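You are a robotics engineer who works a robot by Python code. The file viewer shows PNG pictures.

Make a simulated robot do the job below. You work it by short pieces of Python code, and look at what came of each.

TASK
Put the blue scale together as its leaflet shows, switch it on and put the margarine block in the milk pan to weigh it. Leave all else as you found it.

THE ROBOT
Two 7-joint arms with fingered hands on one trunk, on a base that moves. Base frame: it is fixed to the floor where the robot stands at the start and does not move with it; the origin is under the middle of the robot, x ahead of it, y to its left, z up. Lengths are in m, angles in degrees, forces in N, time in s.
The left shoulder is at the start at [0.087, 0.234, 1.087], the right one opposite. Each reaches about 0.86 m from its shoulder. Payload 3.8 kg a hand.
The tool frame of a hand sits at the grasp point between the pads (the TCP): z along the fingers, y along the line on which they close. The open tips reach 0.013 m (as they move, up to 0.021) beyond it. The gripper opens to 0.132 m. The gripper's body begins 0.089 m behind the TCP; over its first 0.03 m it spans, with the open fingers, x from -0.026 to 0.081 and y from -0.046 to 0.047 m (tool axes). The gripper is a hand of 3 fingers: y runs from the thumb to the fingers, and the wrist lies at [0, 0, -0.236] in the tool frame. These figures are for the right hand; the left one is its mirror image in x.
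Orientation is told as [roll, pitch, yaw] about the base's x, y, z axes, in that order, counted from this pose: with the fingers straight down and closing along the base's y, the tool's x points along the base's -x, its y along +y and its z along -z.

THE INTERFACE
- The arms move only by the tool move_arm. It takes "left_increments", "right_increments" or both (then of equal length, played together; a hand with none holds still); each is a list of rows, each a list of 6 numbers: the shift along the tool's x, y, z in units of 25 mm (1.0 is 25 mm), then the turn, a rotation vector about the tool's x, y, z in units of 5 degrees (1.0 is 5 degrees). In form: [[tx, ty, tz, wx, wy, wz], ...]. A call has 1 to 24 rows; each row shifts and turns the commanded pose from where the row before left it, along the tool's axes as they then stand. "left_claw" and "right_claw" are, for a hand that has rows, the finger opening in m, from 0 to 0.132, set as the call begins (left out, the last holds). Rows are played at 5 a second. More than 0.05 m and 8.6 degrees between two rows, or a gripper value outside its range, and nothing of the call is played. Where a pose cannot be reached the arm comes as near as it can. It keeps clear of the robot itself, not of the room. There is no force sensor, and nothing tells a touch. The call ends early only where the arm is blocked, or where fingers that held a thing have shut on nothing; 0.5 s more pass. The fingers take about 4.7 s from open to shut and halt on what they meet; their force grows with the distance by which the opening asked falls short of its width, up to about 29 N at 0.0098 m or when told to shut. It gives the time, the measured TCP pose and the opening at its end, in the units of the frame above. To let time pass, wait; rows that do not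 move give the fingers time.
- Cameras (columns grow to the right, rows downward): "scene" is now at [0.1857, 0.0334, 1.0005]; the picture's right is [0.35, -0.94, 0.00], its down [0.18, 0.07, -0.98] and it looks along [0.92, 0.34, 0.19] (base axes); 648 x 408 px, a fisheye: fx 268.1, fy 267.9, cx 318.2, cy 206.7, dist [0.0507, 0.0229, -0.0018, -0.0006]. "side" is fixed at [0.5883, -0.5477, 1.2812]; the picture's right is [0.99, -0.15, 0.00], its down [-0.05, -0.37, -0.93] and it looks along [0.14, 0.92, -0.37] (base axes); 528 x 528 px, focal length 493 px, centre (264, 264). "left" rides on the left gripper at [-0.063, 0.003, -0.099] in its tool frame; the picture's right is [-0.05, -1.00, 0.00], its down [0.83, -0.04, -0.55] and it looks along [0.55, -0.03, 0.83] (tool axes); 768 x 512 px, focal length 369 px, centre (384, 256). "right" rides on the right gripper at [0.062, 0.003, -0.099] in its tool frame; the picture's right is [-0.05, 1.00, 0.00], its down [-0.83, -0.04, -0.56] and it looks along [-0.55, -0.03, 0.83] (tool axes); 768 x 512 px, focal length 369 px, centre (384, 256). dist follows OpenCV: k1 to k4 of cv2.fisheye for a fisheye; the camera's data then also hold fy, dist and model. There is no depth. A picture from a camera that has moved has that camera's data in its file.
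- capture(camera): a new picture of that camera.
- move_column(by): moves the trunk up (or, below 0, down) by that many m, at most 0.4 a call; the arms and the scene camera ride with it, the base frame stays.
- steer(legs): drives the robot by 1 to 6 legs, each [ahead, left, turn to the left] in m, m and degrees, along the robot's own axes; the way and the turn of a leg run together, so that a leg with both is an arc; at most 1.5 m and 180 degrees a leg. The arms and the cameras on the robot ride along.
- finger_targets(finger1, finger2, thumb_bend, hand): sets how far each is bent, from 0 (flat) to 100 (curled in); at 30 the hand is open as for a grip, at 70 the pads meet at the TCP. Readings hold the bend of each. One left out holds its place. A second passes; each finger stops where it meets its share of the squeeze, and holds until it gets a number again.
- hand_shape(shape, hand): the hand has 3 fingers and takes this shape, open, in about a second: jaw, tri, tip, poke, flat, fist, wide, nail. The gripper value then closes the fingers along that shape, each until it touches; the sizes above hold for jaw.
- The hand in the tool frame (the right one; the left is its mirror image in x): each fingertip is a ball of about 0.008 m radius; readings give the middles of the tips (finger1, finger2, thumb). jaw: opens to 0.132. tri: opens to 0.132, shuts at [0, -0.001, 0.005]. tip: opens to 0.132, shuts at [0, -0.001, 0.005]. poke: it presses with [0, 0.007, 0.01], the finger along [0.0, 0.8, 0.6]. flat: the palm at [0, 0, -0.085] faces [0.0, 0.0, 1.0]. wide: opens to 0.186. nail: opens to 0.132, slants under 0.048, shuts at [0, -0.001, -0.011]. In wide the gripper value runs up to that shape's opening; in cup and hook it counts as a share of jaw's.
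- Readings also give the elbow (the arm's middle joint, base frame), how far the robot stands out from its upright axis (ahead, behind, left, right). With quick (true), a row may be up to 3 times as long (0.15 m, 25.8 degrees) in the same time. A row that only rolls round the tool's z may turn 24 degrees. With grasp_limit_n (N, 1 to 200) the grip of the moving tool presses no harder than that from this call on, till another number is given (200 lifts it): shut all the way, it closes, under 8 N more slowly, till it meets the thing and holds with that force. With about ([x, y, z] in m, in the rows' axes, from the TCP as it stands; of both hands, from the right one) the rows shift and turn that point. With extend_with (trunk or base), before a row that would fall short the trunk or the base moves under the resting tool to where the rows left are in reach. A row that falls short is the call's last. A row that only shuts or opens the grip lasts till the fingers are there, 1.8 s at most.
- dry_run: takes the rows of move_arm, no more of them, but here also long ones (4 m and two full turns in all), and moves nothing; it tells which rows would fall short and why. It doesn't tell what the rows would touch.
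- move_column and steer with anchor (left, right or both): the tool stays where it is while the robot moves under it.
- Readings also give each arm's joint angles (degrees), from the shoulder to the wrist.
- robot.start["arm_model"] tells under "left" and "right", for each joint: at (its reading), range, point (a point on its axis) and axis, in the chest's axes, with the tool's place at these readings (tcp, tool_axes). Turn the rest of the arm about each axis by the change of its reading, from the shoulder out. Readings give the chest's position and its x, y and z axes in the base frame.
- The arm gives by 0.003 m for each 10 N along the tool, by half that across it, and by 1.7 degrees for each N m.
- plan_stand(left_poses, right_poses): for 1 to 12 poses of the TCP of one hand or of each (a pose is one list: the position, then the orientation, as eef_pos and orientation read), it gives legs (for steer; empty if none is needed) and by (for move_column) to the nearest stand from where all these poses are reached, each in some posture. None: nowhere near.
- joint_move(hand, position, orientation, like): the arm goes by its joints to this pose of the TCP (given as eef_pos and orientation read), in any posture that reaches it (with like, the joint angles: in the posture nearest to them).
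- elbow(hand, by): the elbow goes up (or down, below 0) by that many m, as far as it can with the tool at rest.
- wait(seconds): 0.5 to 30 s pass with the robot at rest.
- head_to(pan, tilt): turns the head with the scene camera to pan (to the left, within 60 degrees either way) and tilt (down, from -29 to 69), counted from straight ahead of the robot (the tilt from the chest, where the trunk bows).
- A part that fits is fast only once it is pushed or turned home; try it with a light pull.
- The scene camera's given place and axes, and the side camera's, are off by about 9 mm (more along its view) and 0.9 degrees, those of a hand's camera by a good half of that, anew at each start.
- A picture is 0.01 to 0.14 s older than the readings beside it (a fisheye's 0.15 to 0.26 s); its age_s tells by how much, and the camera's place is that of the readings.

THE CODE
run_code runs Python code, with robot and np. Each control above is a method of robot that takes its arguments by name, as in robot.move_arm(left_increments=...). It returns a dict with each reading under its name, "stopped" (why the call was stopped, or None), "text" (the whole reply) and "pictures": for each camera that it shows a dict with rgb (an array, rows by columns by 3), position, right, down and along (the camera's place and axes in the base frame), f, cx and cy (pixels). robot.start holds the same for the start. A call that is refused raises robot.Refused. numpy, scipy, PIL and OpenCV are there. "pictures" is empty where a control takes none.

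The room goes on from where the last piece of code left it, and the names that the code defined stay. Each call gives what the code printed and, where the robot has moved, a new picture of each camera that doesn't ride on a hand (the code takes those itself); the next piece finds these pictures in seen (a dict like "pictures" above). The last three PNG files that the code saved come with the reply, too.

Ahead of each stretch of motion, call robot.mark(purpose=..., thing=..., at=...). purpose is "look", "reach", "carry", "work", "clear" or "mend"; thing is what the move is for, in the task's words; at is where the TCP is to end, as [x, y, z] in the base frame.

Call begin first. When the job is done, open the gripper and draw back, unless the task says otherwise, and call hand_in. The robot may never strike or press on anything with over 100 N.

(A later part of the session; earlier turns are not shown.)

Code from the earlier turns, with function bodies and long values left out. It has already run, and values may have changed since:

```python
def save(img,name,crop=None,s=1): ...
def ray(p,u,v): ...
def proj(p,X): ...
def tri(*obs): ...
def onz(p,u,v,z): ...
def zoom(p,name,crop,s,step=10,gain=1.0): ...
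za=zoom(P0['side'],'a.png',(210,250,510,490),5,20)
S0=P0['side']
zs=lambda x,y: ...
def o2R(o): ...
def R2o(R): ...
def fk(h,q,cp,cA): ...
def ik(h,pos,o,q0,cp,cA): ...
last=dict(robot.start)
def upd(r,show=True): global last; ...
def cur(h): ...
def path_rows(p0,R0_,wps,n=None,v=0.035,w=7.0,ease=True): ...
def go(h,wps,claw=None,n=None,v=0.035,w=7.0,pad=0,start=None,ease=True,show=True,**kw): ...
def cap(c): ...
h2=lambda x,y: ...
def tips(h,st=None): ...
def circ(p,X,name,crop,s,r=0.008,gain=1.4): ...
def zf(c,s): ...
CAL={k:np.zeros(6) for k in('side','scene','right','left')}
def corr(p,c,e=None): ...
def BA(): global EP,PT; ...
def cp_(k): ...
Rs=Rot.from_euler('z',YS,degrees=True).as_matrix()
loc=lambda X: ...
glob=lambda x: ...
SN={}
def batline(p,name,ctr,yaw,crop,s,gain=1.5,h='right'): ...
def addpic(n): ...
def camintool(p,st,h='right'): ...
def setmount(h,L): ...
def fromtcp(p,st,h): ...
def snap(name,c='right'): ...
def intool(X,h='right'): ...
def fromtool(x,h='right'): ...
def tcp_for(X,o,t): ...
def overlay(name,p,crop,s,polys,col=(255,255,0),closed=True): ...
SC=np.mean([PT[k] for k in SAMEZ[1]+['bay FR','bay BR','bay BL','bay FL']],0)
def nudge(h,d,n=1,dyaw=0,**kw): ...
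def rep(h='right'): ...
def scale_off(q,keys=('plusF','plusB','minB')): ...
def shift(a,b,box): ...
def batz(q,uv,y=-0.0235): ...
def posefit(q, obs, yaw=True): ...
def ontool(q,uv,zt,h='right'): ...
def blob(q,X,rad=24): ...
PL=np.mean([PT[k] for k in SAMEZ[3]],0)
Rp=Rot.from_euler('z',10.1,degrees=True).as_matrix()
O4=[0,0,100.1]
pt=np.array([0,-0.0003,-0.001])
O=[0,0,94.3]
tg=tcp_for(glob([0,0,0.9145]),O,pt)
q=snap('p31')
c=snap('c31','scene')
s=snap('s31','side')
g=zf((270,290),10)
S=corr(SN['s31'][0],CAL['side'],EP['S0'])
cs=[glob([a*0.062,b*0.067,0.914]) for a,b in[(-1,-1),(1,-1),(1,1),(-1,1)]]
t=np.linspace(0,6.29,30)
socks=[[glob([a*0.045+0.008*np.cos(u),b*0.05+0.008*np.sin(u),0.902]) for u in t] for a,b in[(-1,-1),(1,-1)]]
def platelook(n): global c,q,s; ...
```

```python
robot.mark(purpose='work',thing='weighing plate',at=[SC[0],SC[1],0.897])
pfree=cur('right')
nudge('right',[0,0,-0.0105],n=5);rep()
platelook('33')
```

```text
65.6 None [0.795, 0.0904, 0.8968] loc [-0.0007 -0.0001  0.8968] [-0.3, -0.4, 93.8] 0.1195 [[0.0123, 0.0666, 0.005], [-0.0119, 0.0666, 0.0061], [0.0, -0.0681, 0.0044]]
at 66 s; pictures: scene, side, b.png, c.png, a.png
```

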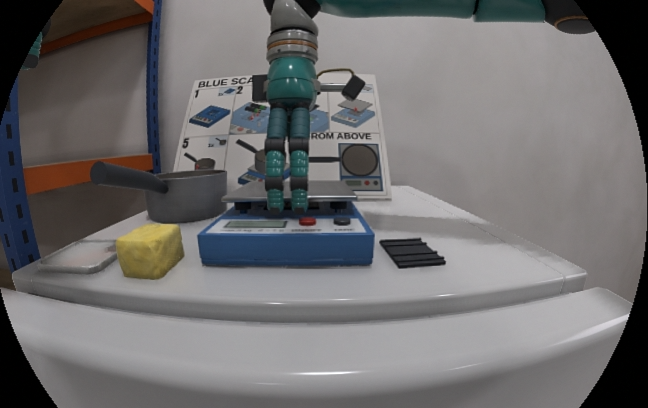

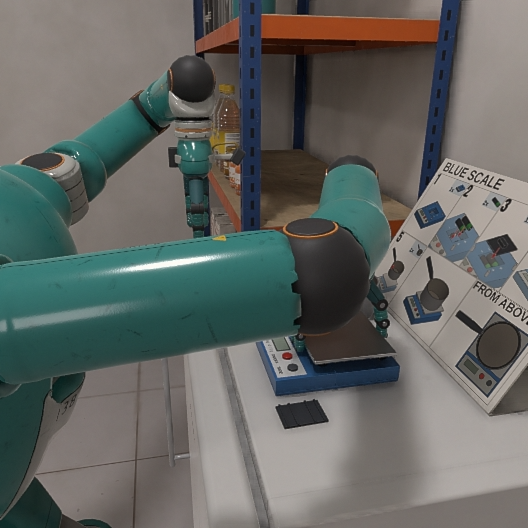

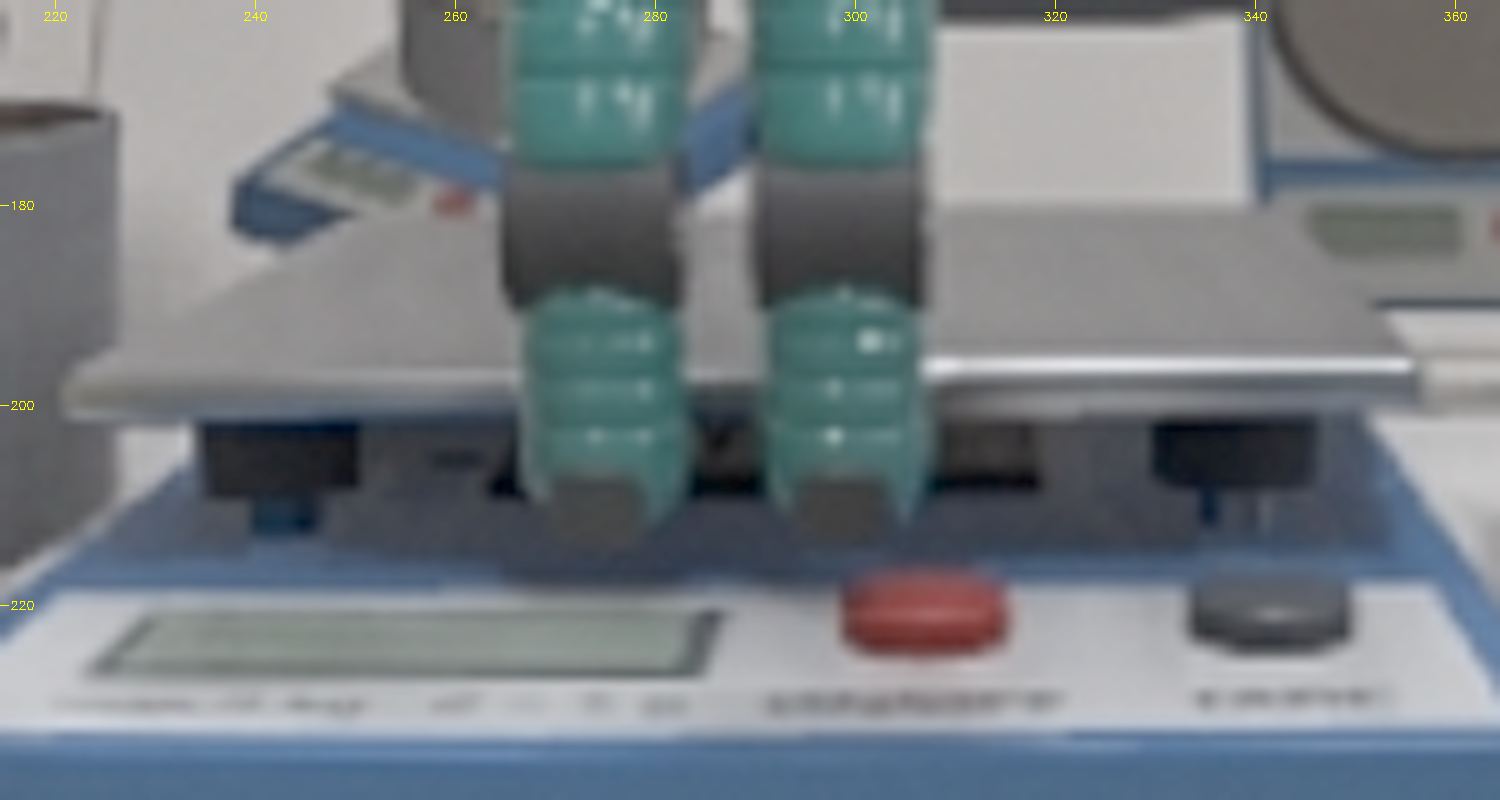

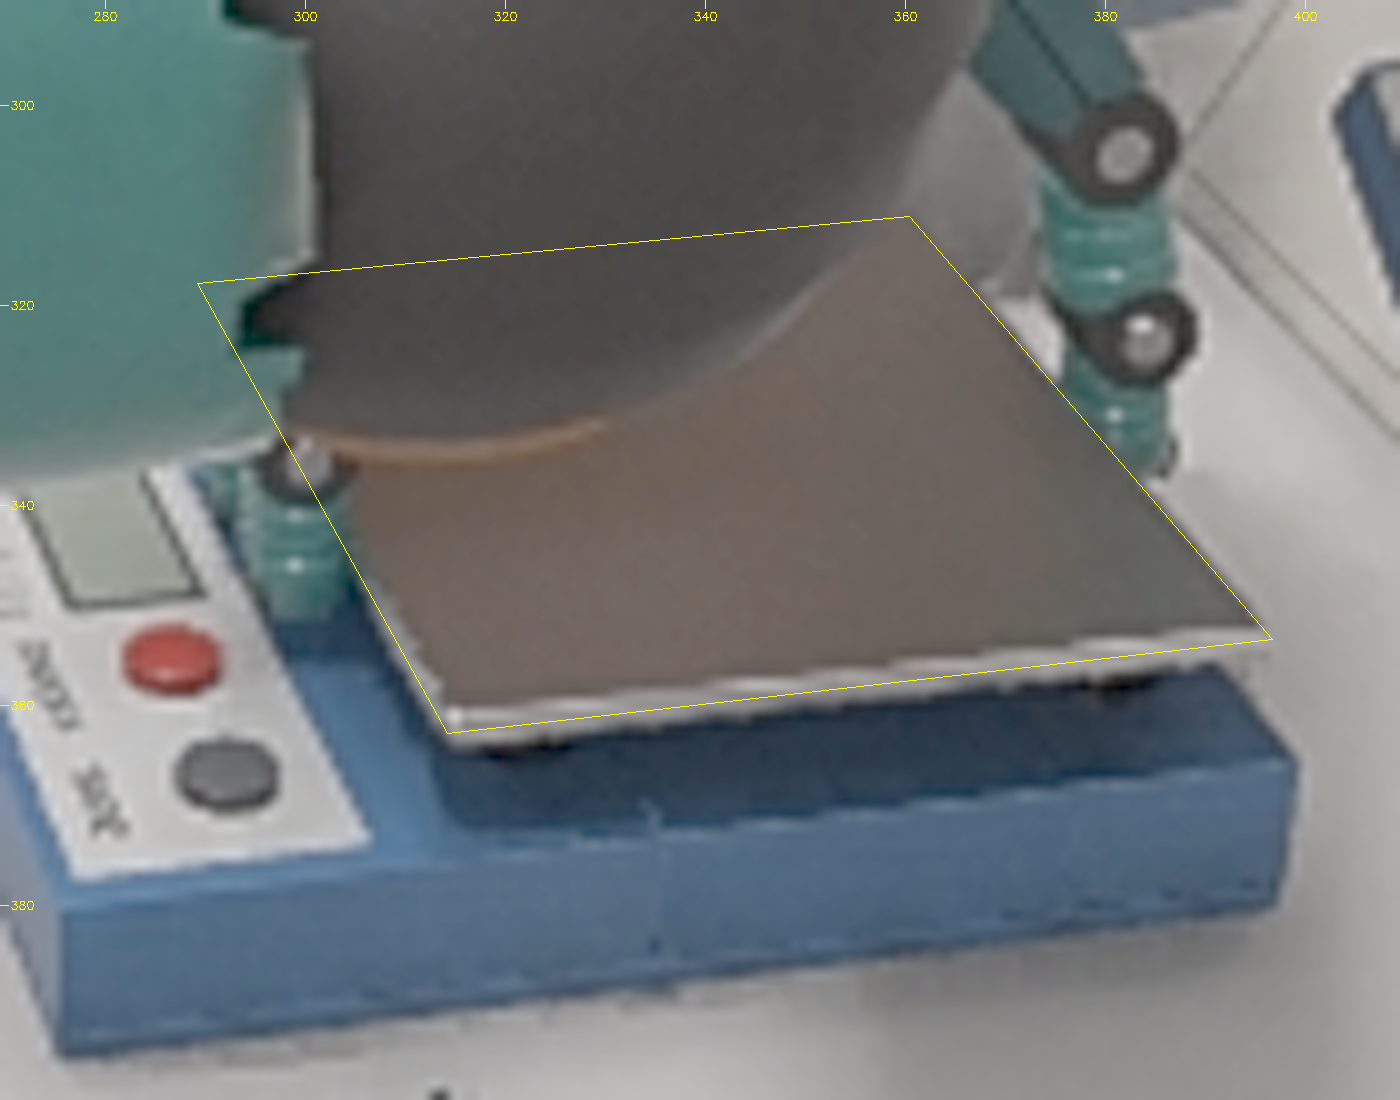

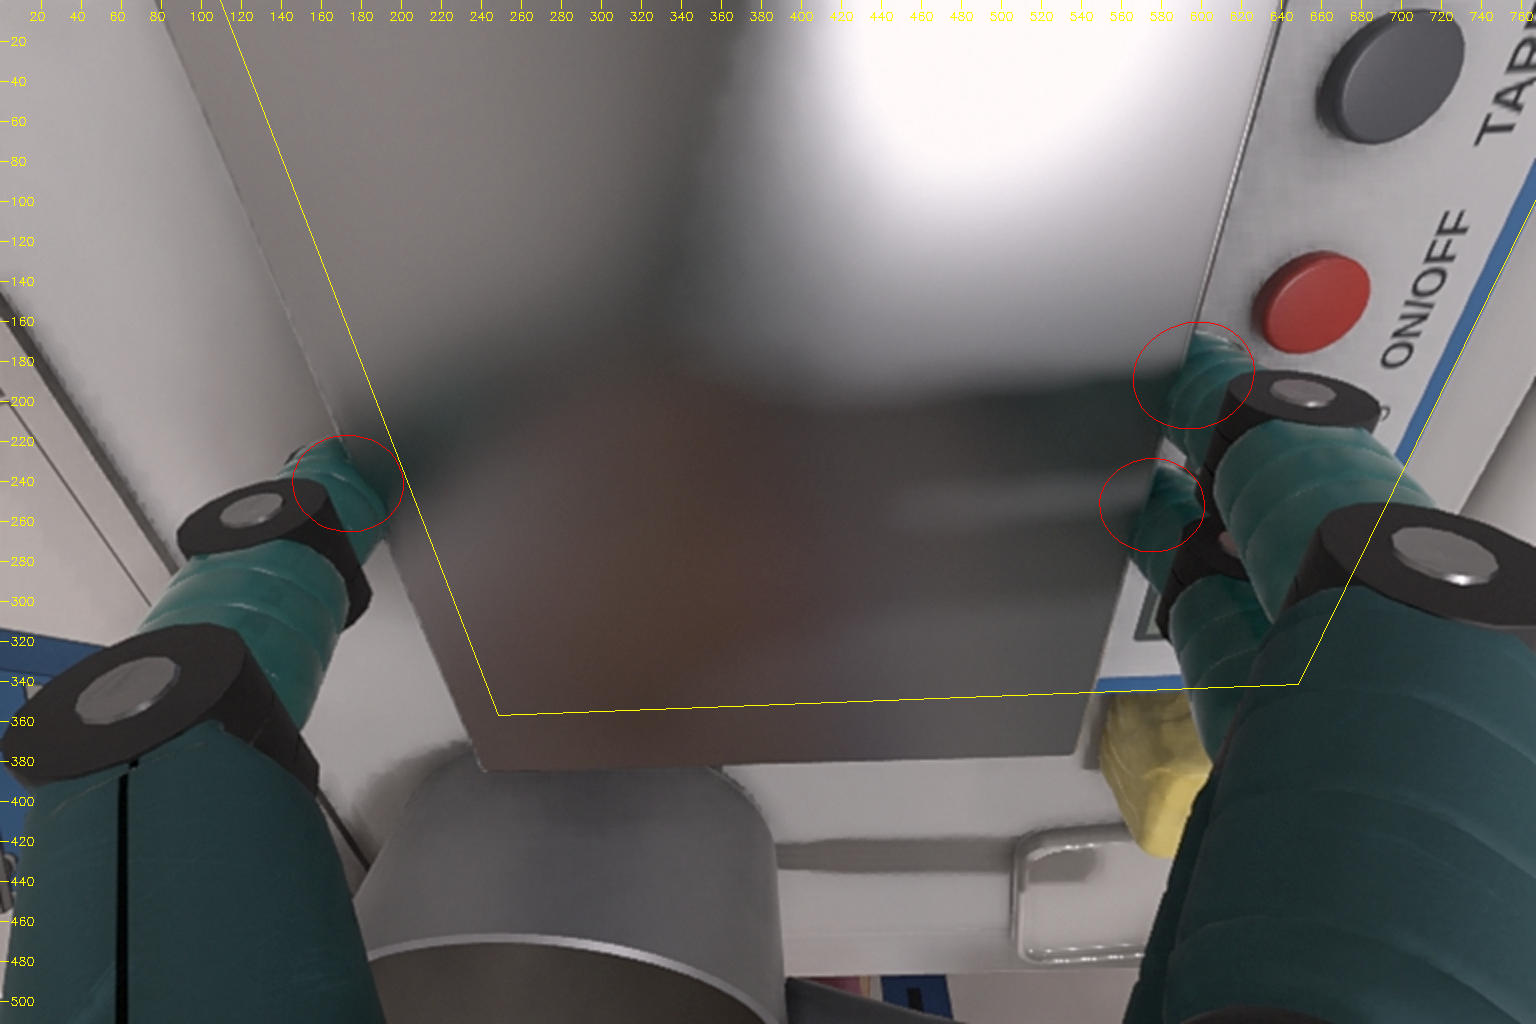

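```python
s33=SN['s33'][0]['rgb']
nudge('right',[0,0,-0.0028],n=2);rep()
platelook('34')
print('plate shift px',shift(s33,s['rgb'],(308,350,400,368)),'scale',shift(s33,s['rgb'],(270,372,330,396)))
```

```text
66.3 None [0.7949, 0.0912, 0.8951] loc [-0.0007  0.0007  0.8951] [-0.2, -0.4, 93.7] 0.1187 [[0.0118, 0.0672, 0.0055], [-0.0116, 0.067, 0.0051], [0.0, -0.0681, 0.0044]]
plate shift px [-0.0815  0.0098] scale [ 0.0127 -0.0042]
at 66 s; pictures: scene, side, b.png, c.png, a.png
```

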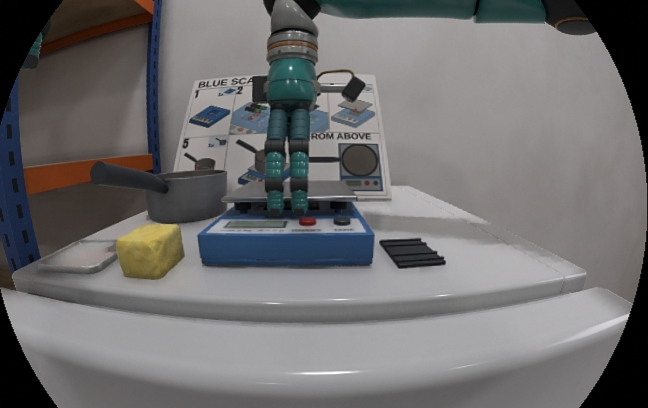

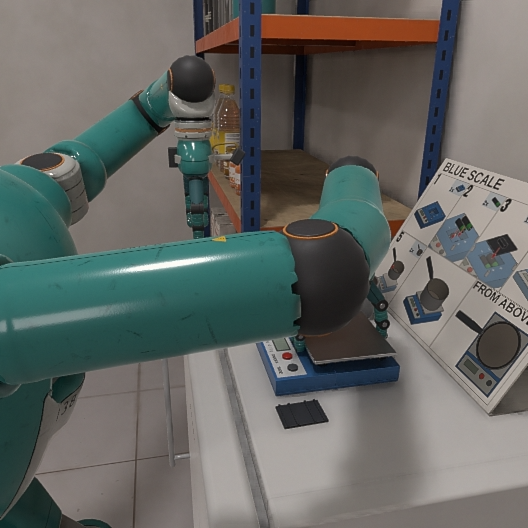

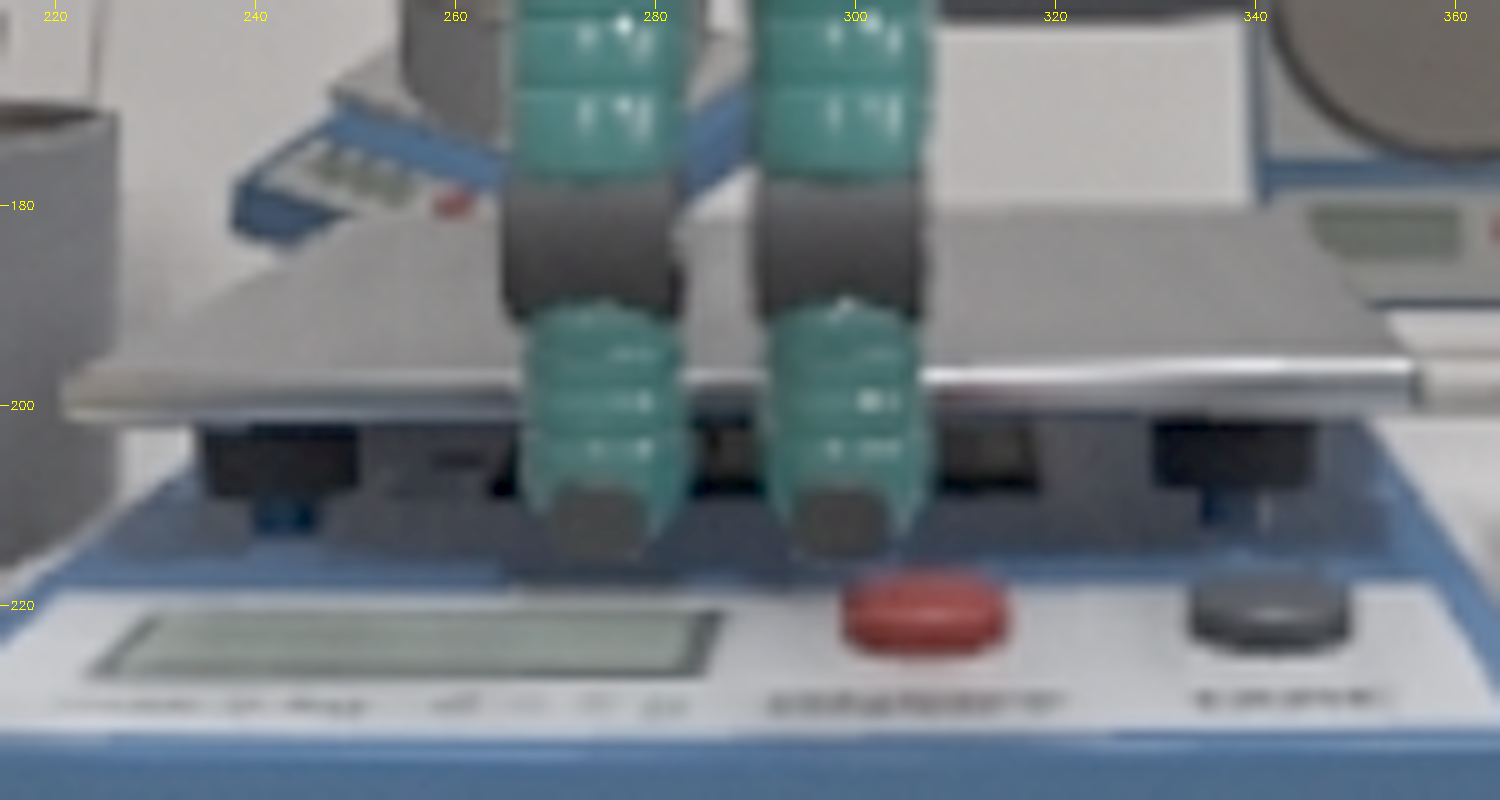

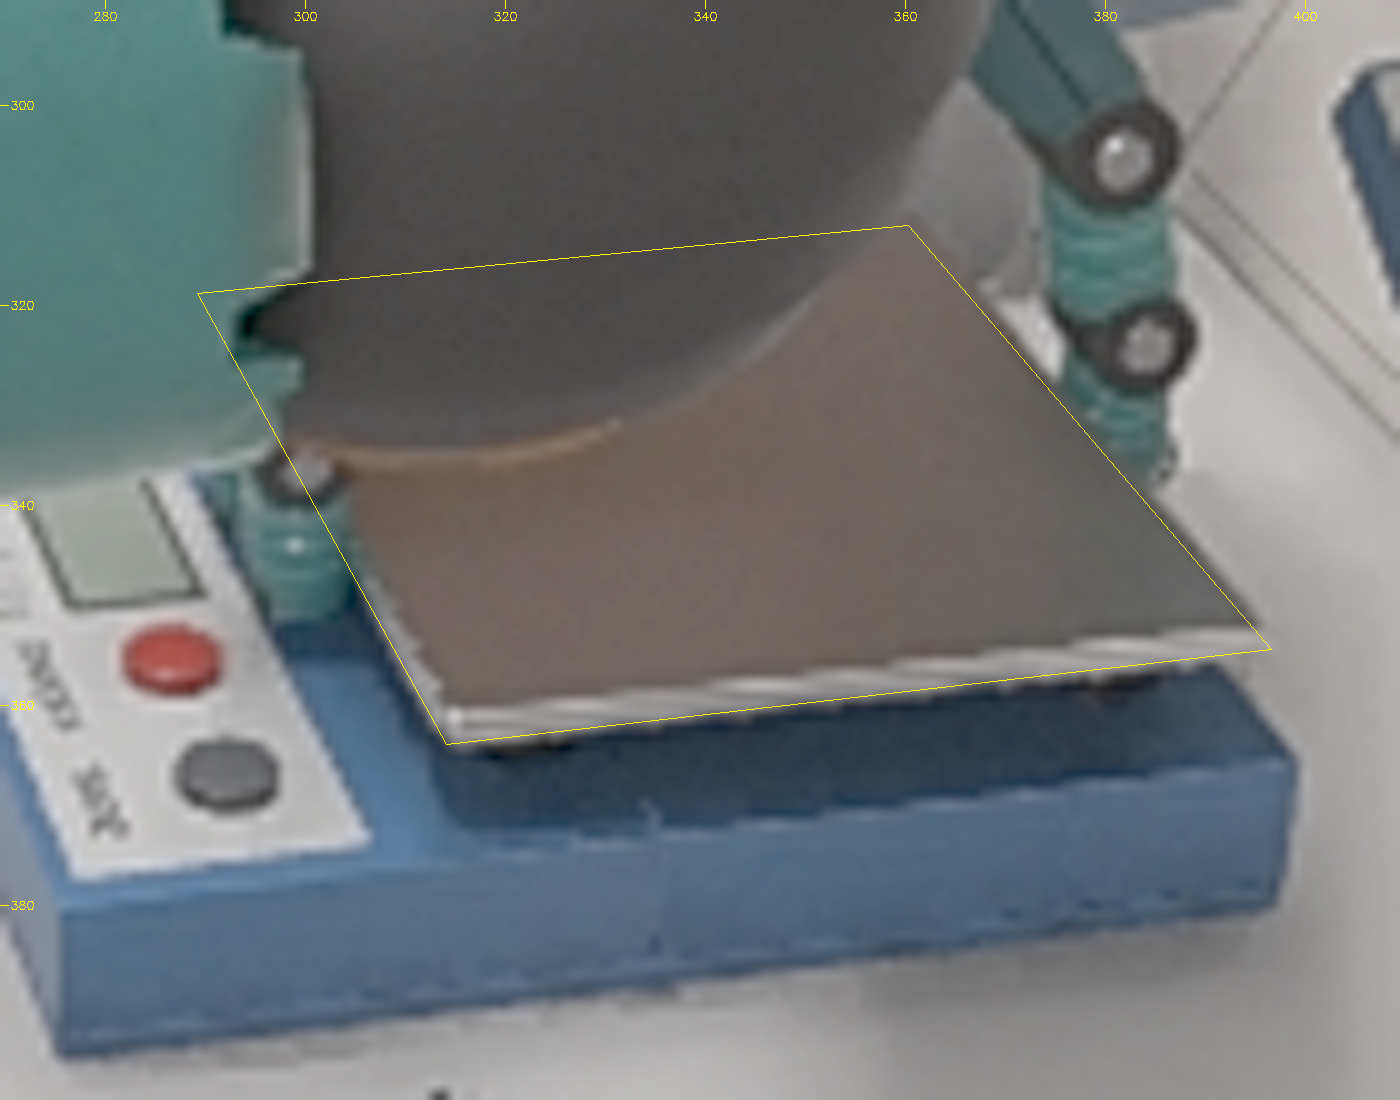

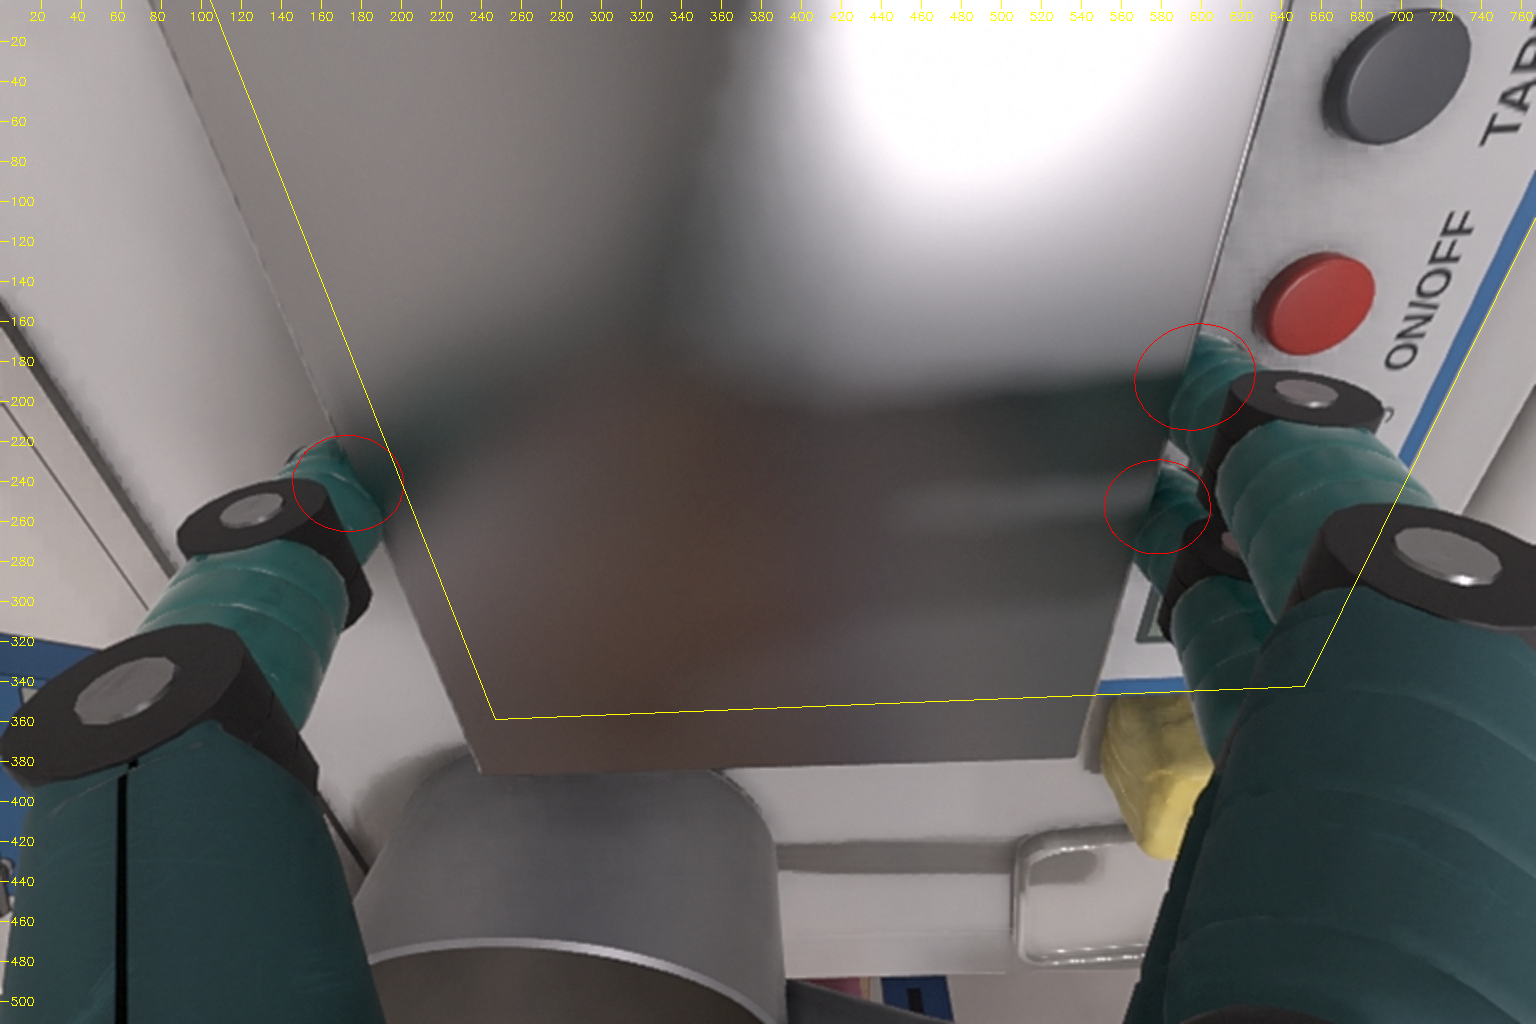

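```python
upd(robot.move_arm(right_increments=path_rows(*cur('right'),[(cur('right')[0]+[0,0,0.0075],cur('right')[1])],n=5),right_claw=0.10,grasp_limit_n=2.5),False);rep()
platelook('35')
print('plate shift px',shift(s33,s['rgb'],(308,350,400,368)),'scale',shift(s33,s['rgb'],(270,372,330,396)),shift(s33,s['rgb'],(375,364,405,386)))
```

```text
67.8 None [0.7939, 0.0907, 0.8965] loc [-0.0018  0.0002  0.8965] [-0.1, -0.3, 93.7] 0.1206 [[0.0118, 0.0678, 0.0051], [-0.0118, 0.0683, 0.0063], [0.0, -0.0708, 0.005]]
plate shift px [-0.0101  0.1471] scale [0.0142 0.0199] [0.026  0.0124]
at 68 s; pictures: scene, side, b.png, c.png, a.png
```

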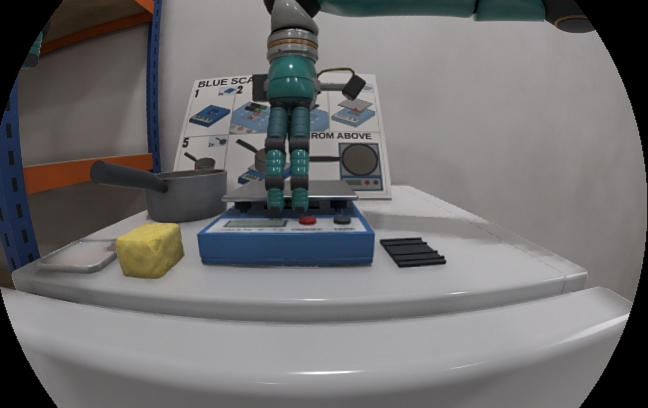

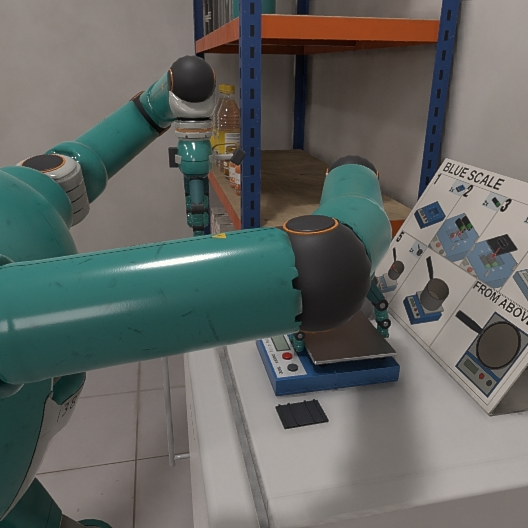

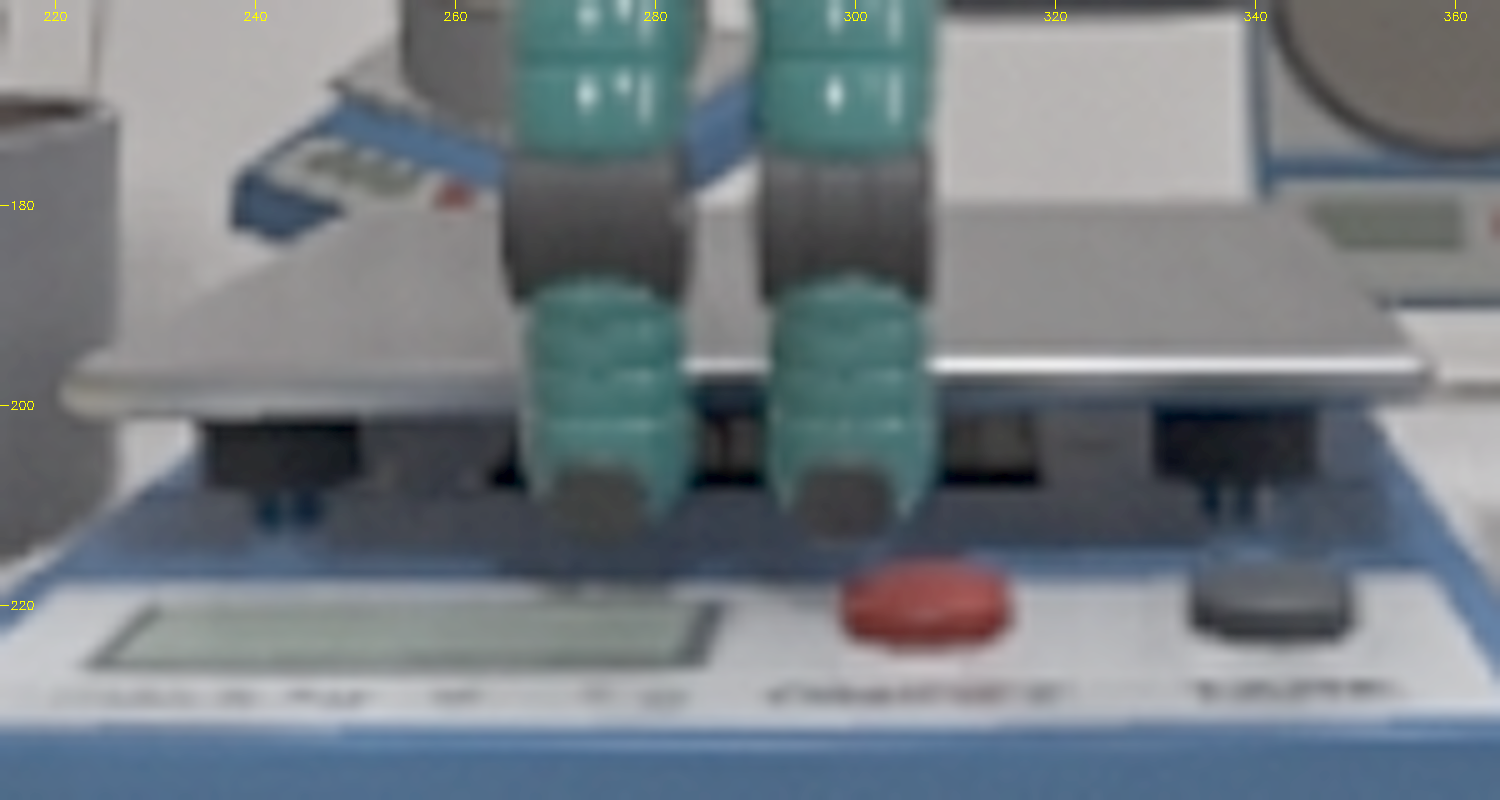

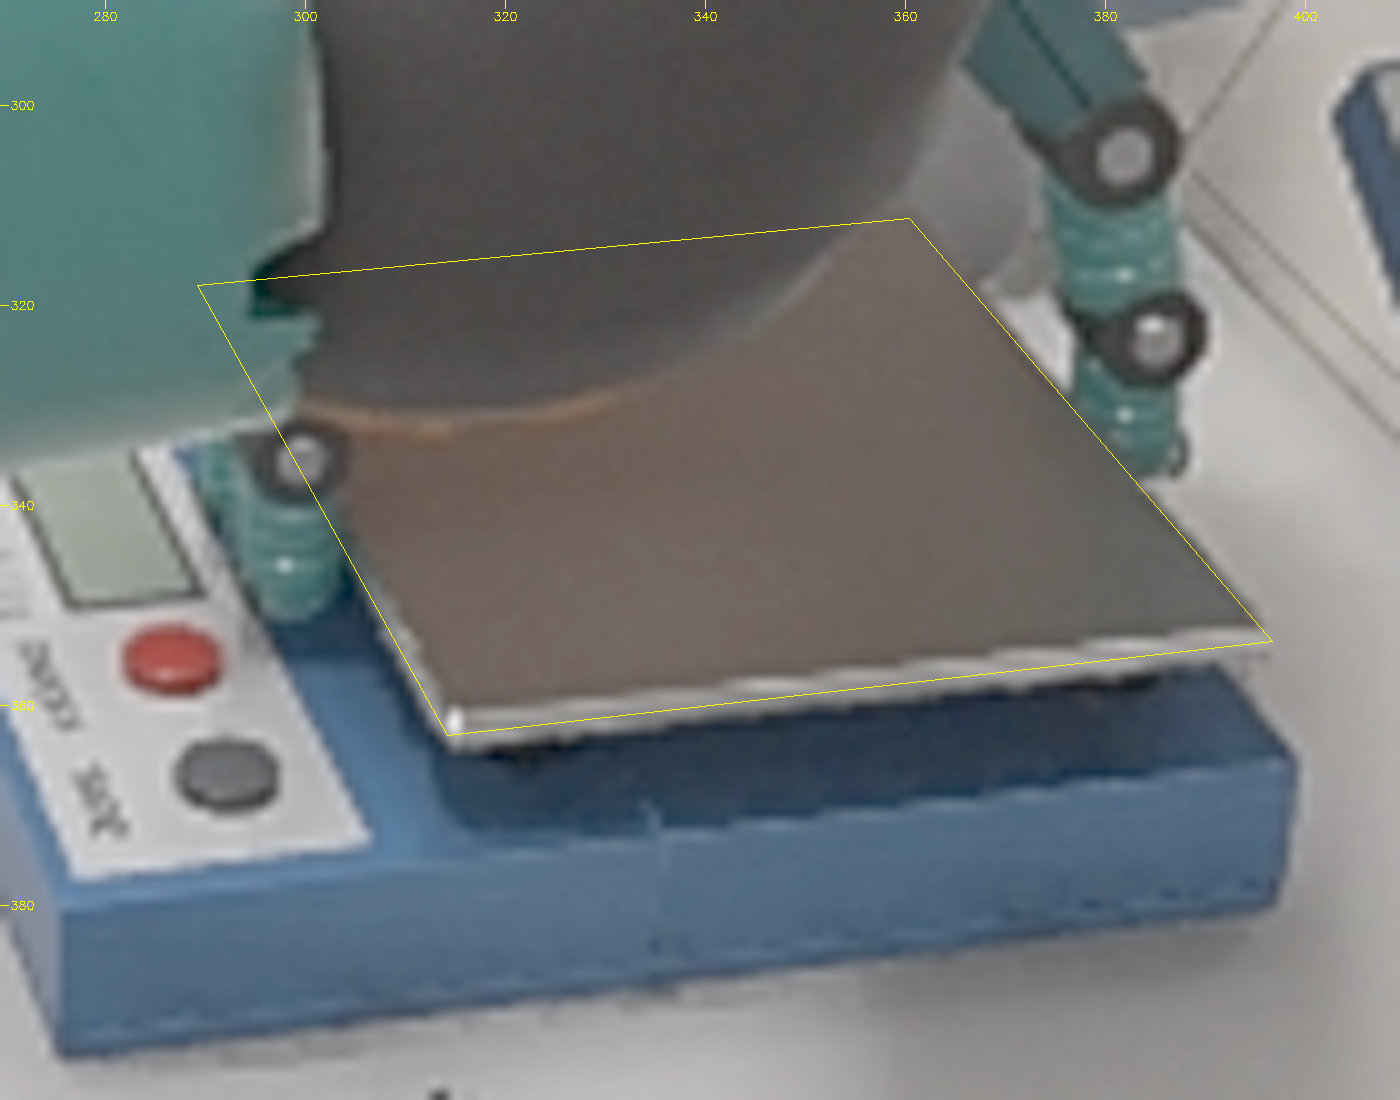

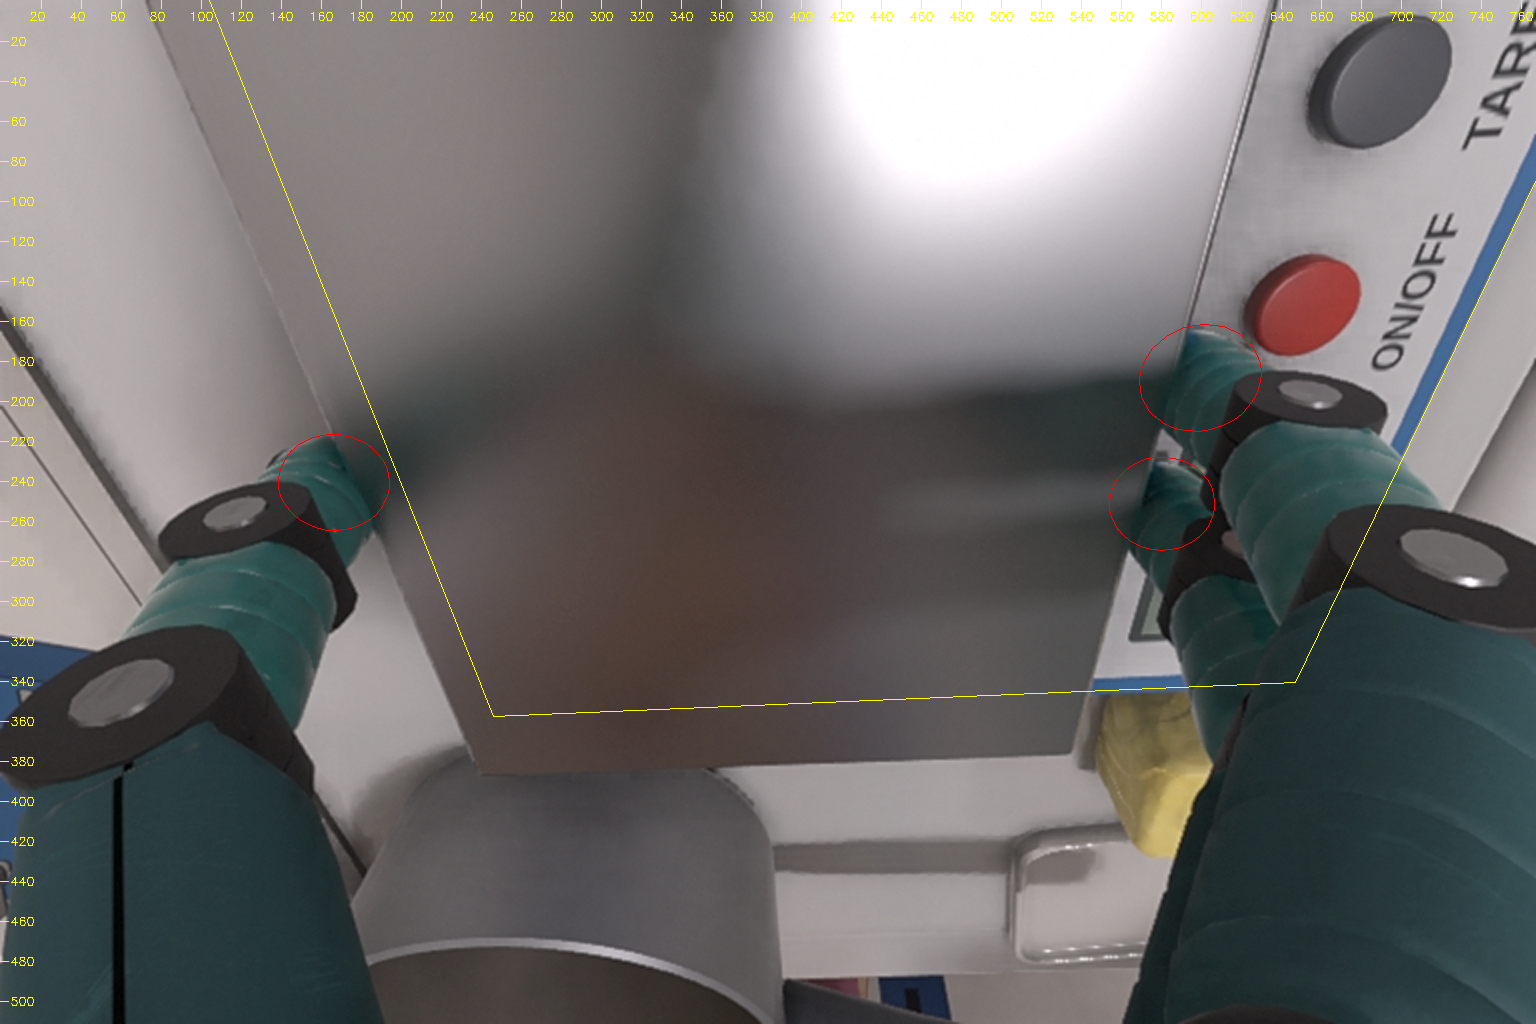

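```python
nudge('right',[0,0,0.003],n=2);rep()
platelook('36')
print('plate shift px',shift(s33,s['rgb'],(308,350,400,368)),'scale',shift(s33,s['rgb'],(270,372,330,396)),shift(s33,s['rgb'],(375,364,405,386)))
import os;os.remove('a.png')
```

```text
69.1 None [0.7944, 0.091, 0.8981] loc [-0.0012  0.0005  0.8981] [-0.1, -0.3, 93.7] 0.1213 [[0.0118, 0.0678, 0.0051], [-0.0118, 0.0683, 0.0063], [0.0, -0.0708, 0.005]]
plate shift px [-0.4866 -1.2744] scale [-0.0009 -0.0158] [ 0.0438 -0.0515]
at 69 s; pictures: scene, side, b.png, c.png
```

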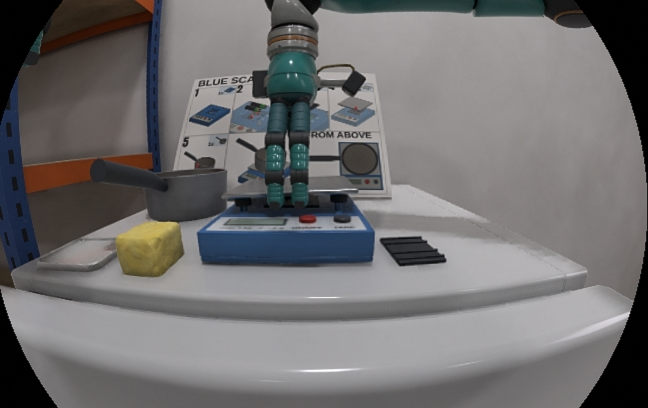

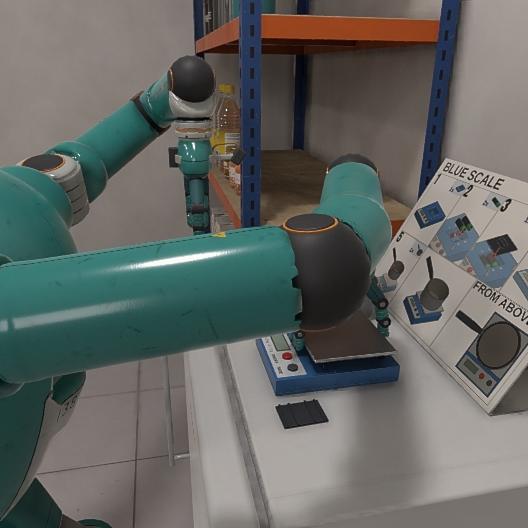

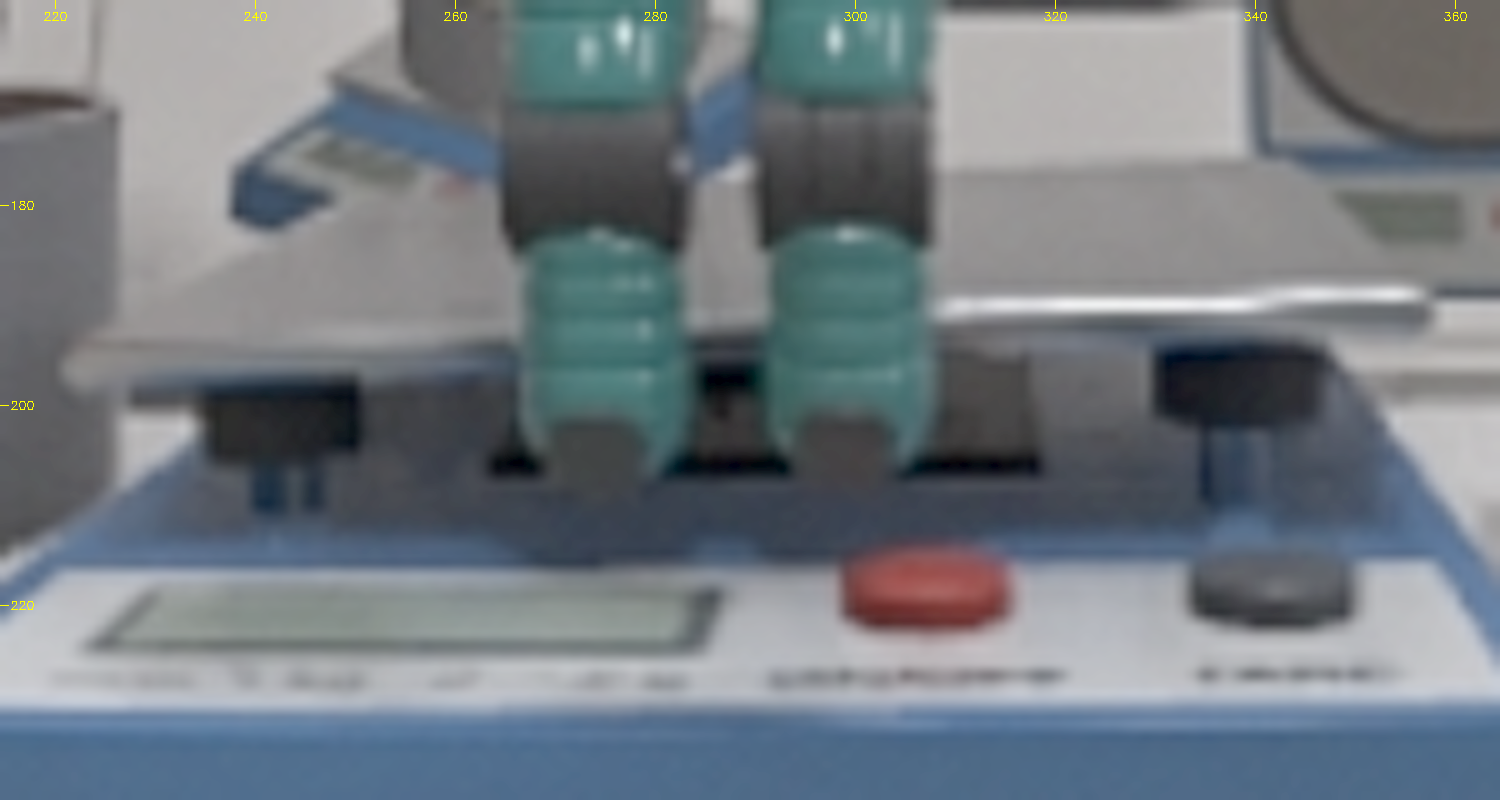

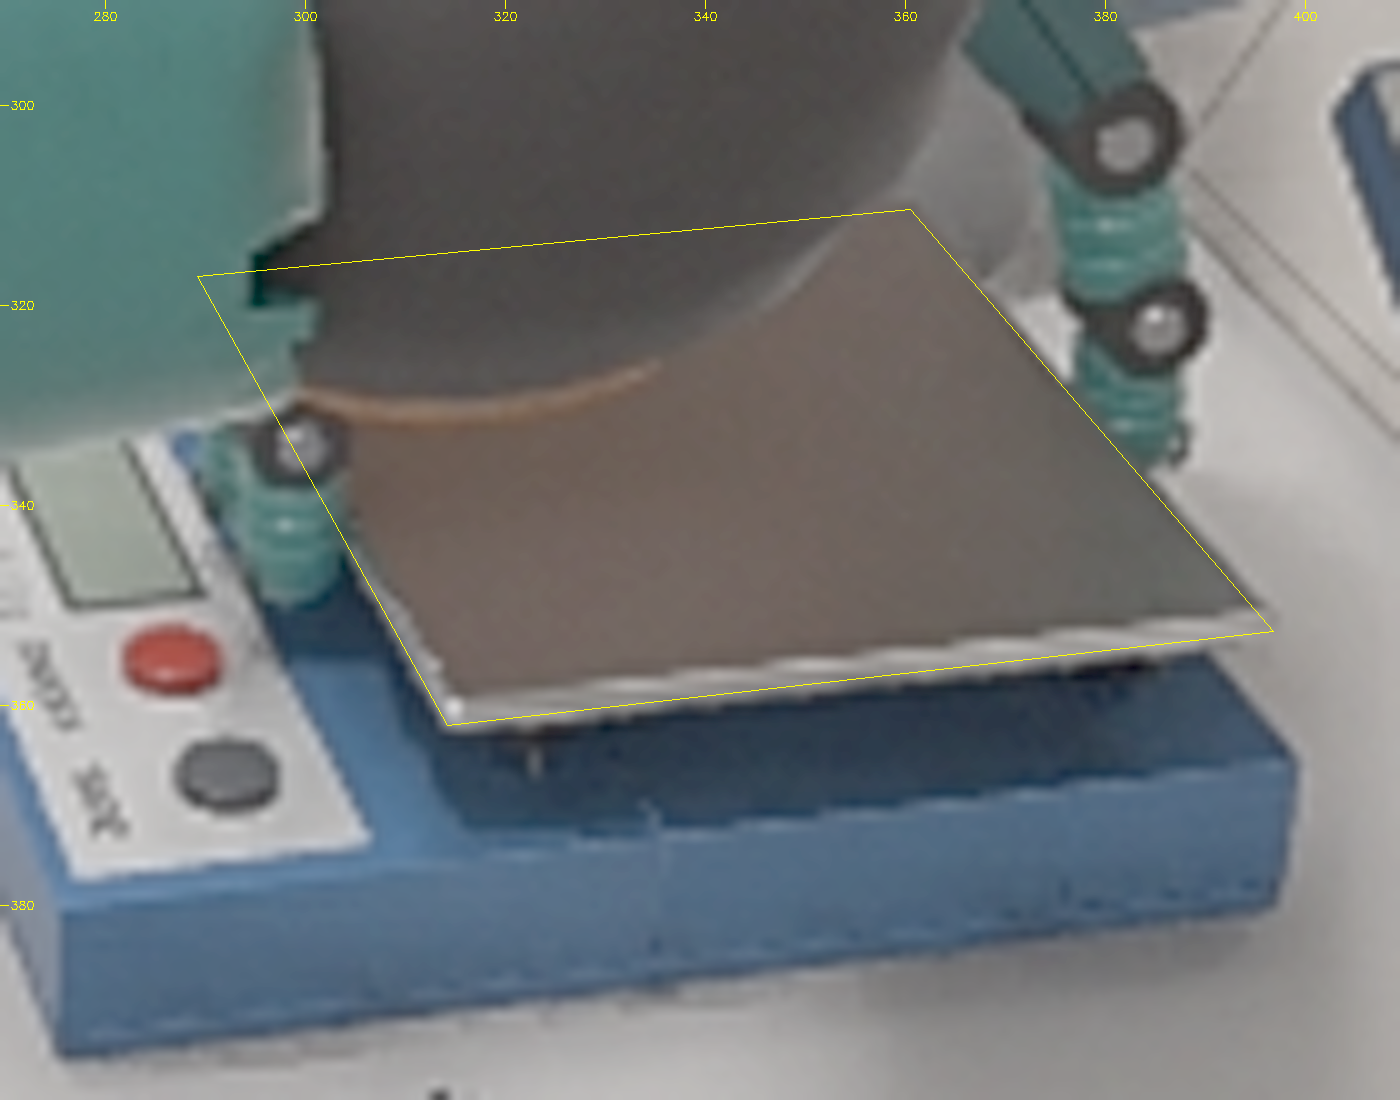

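```python
S=corr(SN['s35'][0],CAL['side'],EP['S0'])
print('corner on scale',batz(S,g(455,719),-0.0662),'on table',PT['plate FR'])
S_=cp_('S0');o_,d_=ray(S_,*za(1013,1077));ol=Rp.T@(o_-PL);dl=Rp.T@d_;print(ol+dl*(-0.0662-ol[1])/dl[1]+[0,0,PL[2]])
gc=zf((215,160),10)
def zat(cam,uv,xl):
    o,d=ray(cam,*uv);ol=loc(o);dl=Rs.T@d;return (ol+dl*(xl-ol[0])/dl[0])[2]
for n,L in {'c31':[('pin top',(1240,376),-0.045),('panel edge',(1100,582),-0.073),('sock bot',(1238,298),-0.053),('plate bot',(1238,207),-0.060),('plate top',(1238,157),-0.060)],
            'c35':[('panel edge',(1100,575),-0.073),('sock bot',(1235,482),-0.053),('pin foot',(1235,523),-0.049),('plate bot',(1238,406),-0.060),('plate top',(1238,355),-0.060)]}.items():
    cam=corr(SN[n][0],CAL['scene']);z0=[zat(cam,gc(*u),x) for k,u,x in L if k=='panel edge'][0]
    print(n,[(k,round(zat(cam,gc(*u),x)-z0+0.8793,4)) for k,u,x in L])
print(loc(onz(cp_('p1'),*h2(780,428),0.8795)))
im=np.rot90(SN['p5'][0]['rgb'][290:460,0:130],-1);save(np.ascontiguousarray(im),'a.png',None,6)
zoom(S0,'b.png',(395,245,460,335),11,20,1.4)
```

```text
corner on scale [-0.0607 -0.0662  0.8991] on table [ 0.8134 -0.1464  0.864 ]
[-0.0609 -0.0662  0.8633]
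c31 [('pin top', np.float64(0.8935)), ('panel edge', np.float64(0.8793)), ('sock bot', np.float64(0.9029)), ('plate bot', np.float64(0.9128)), ('plate top', np.float64(0.9176))]
c35 [('panel edge', np.float64(0.8793)), ('sock bot', np.float64(0.8835)), ('pin foot', np.float64(0.8783)), ('plate bot', np.float64(0.8927)), ('plate top', np.float64(0.8977))]
[-0.072  -0.0658  0.8795]
at 69 s; pictures: a.png, b.png
```

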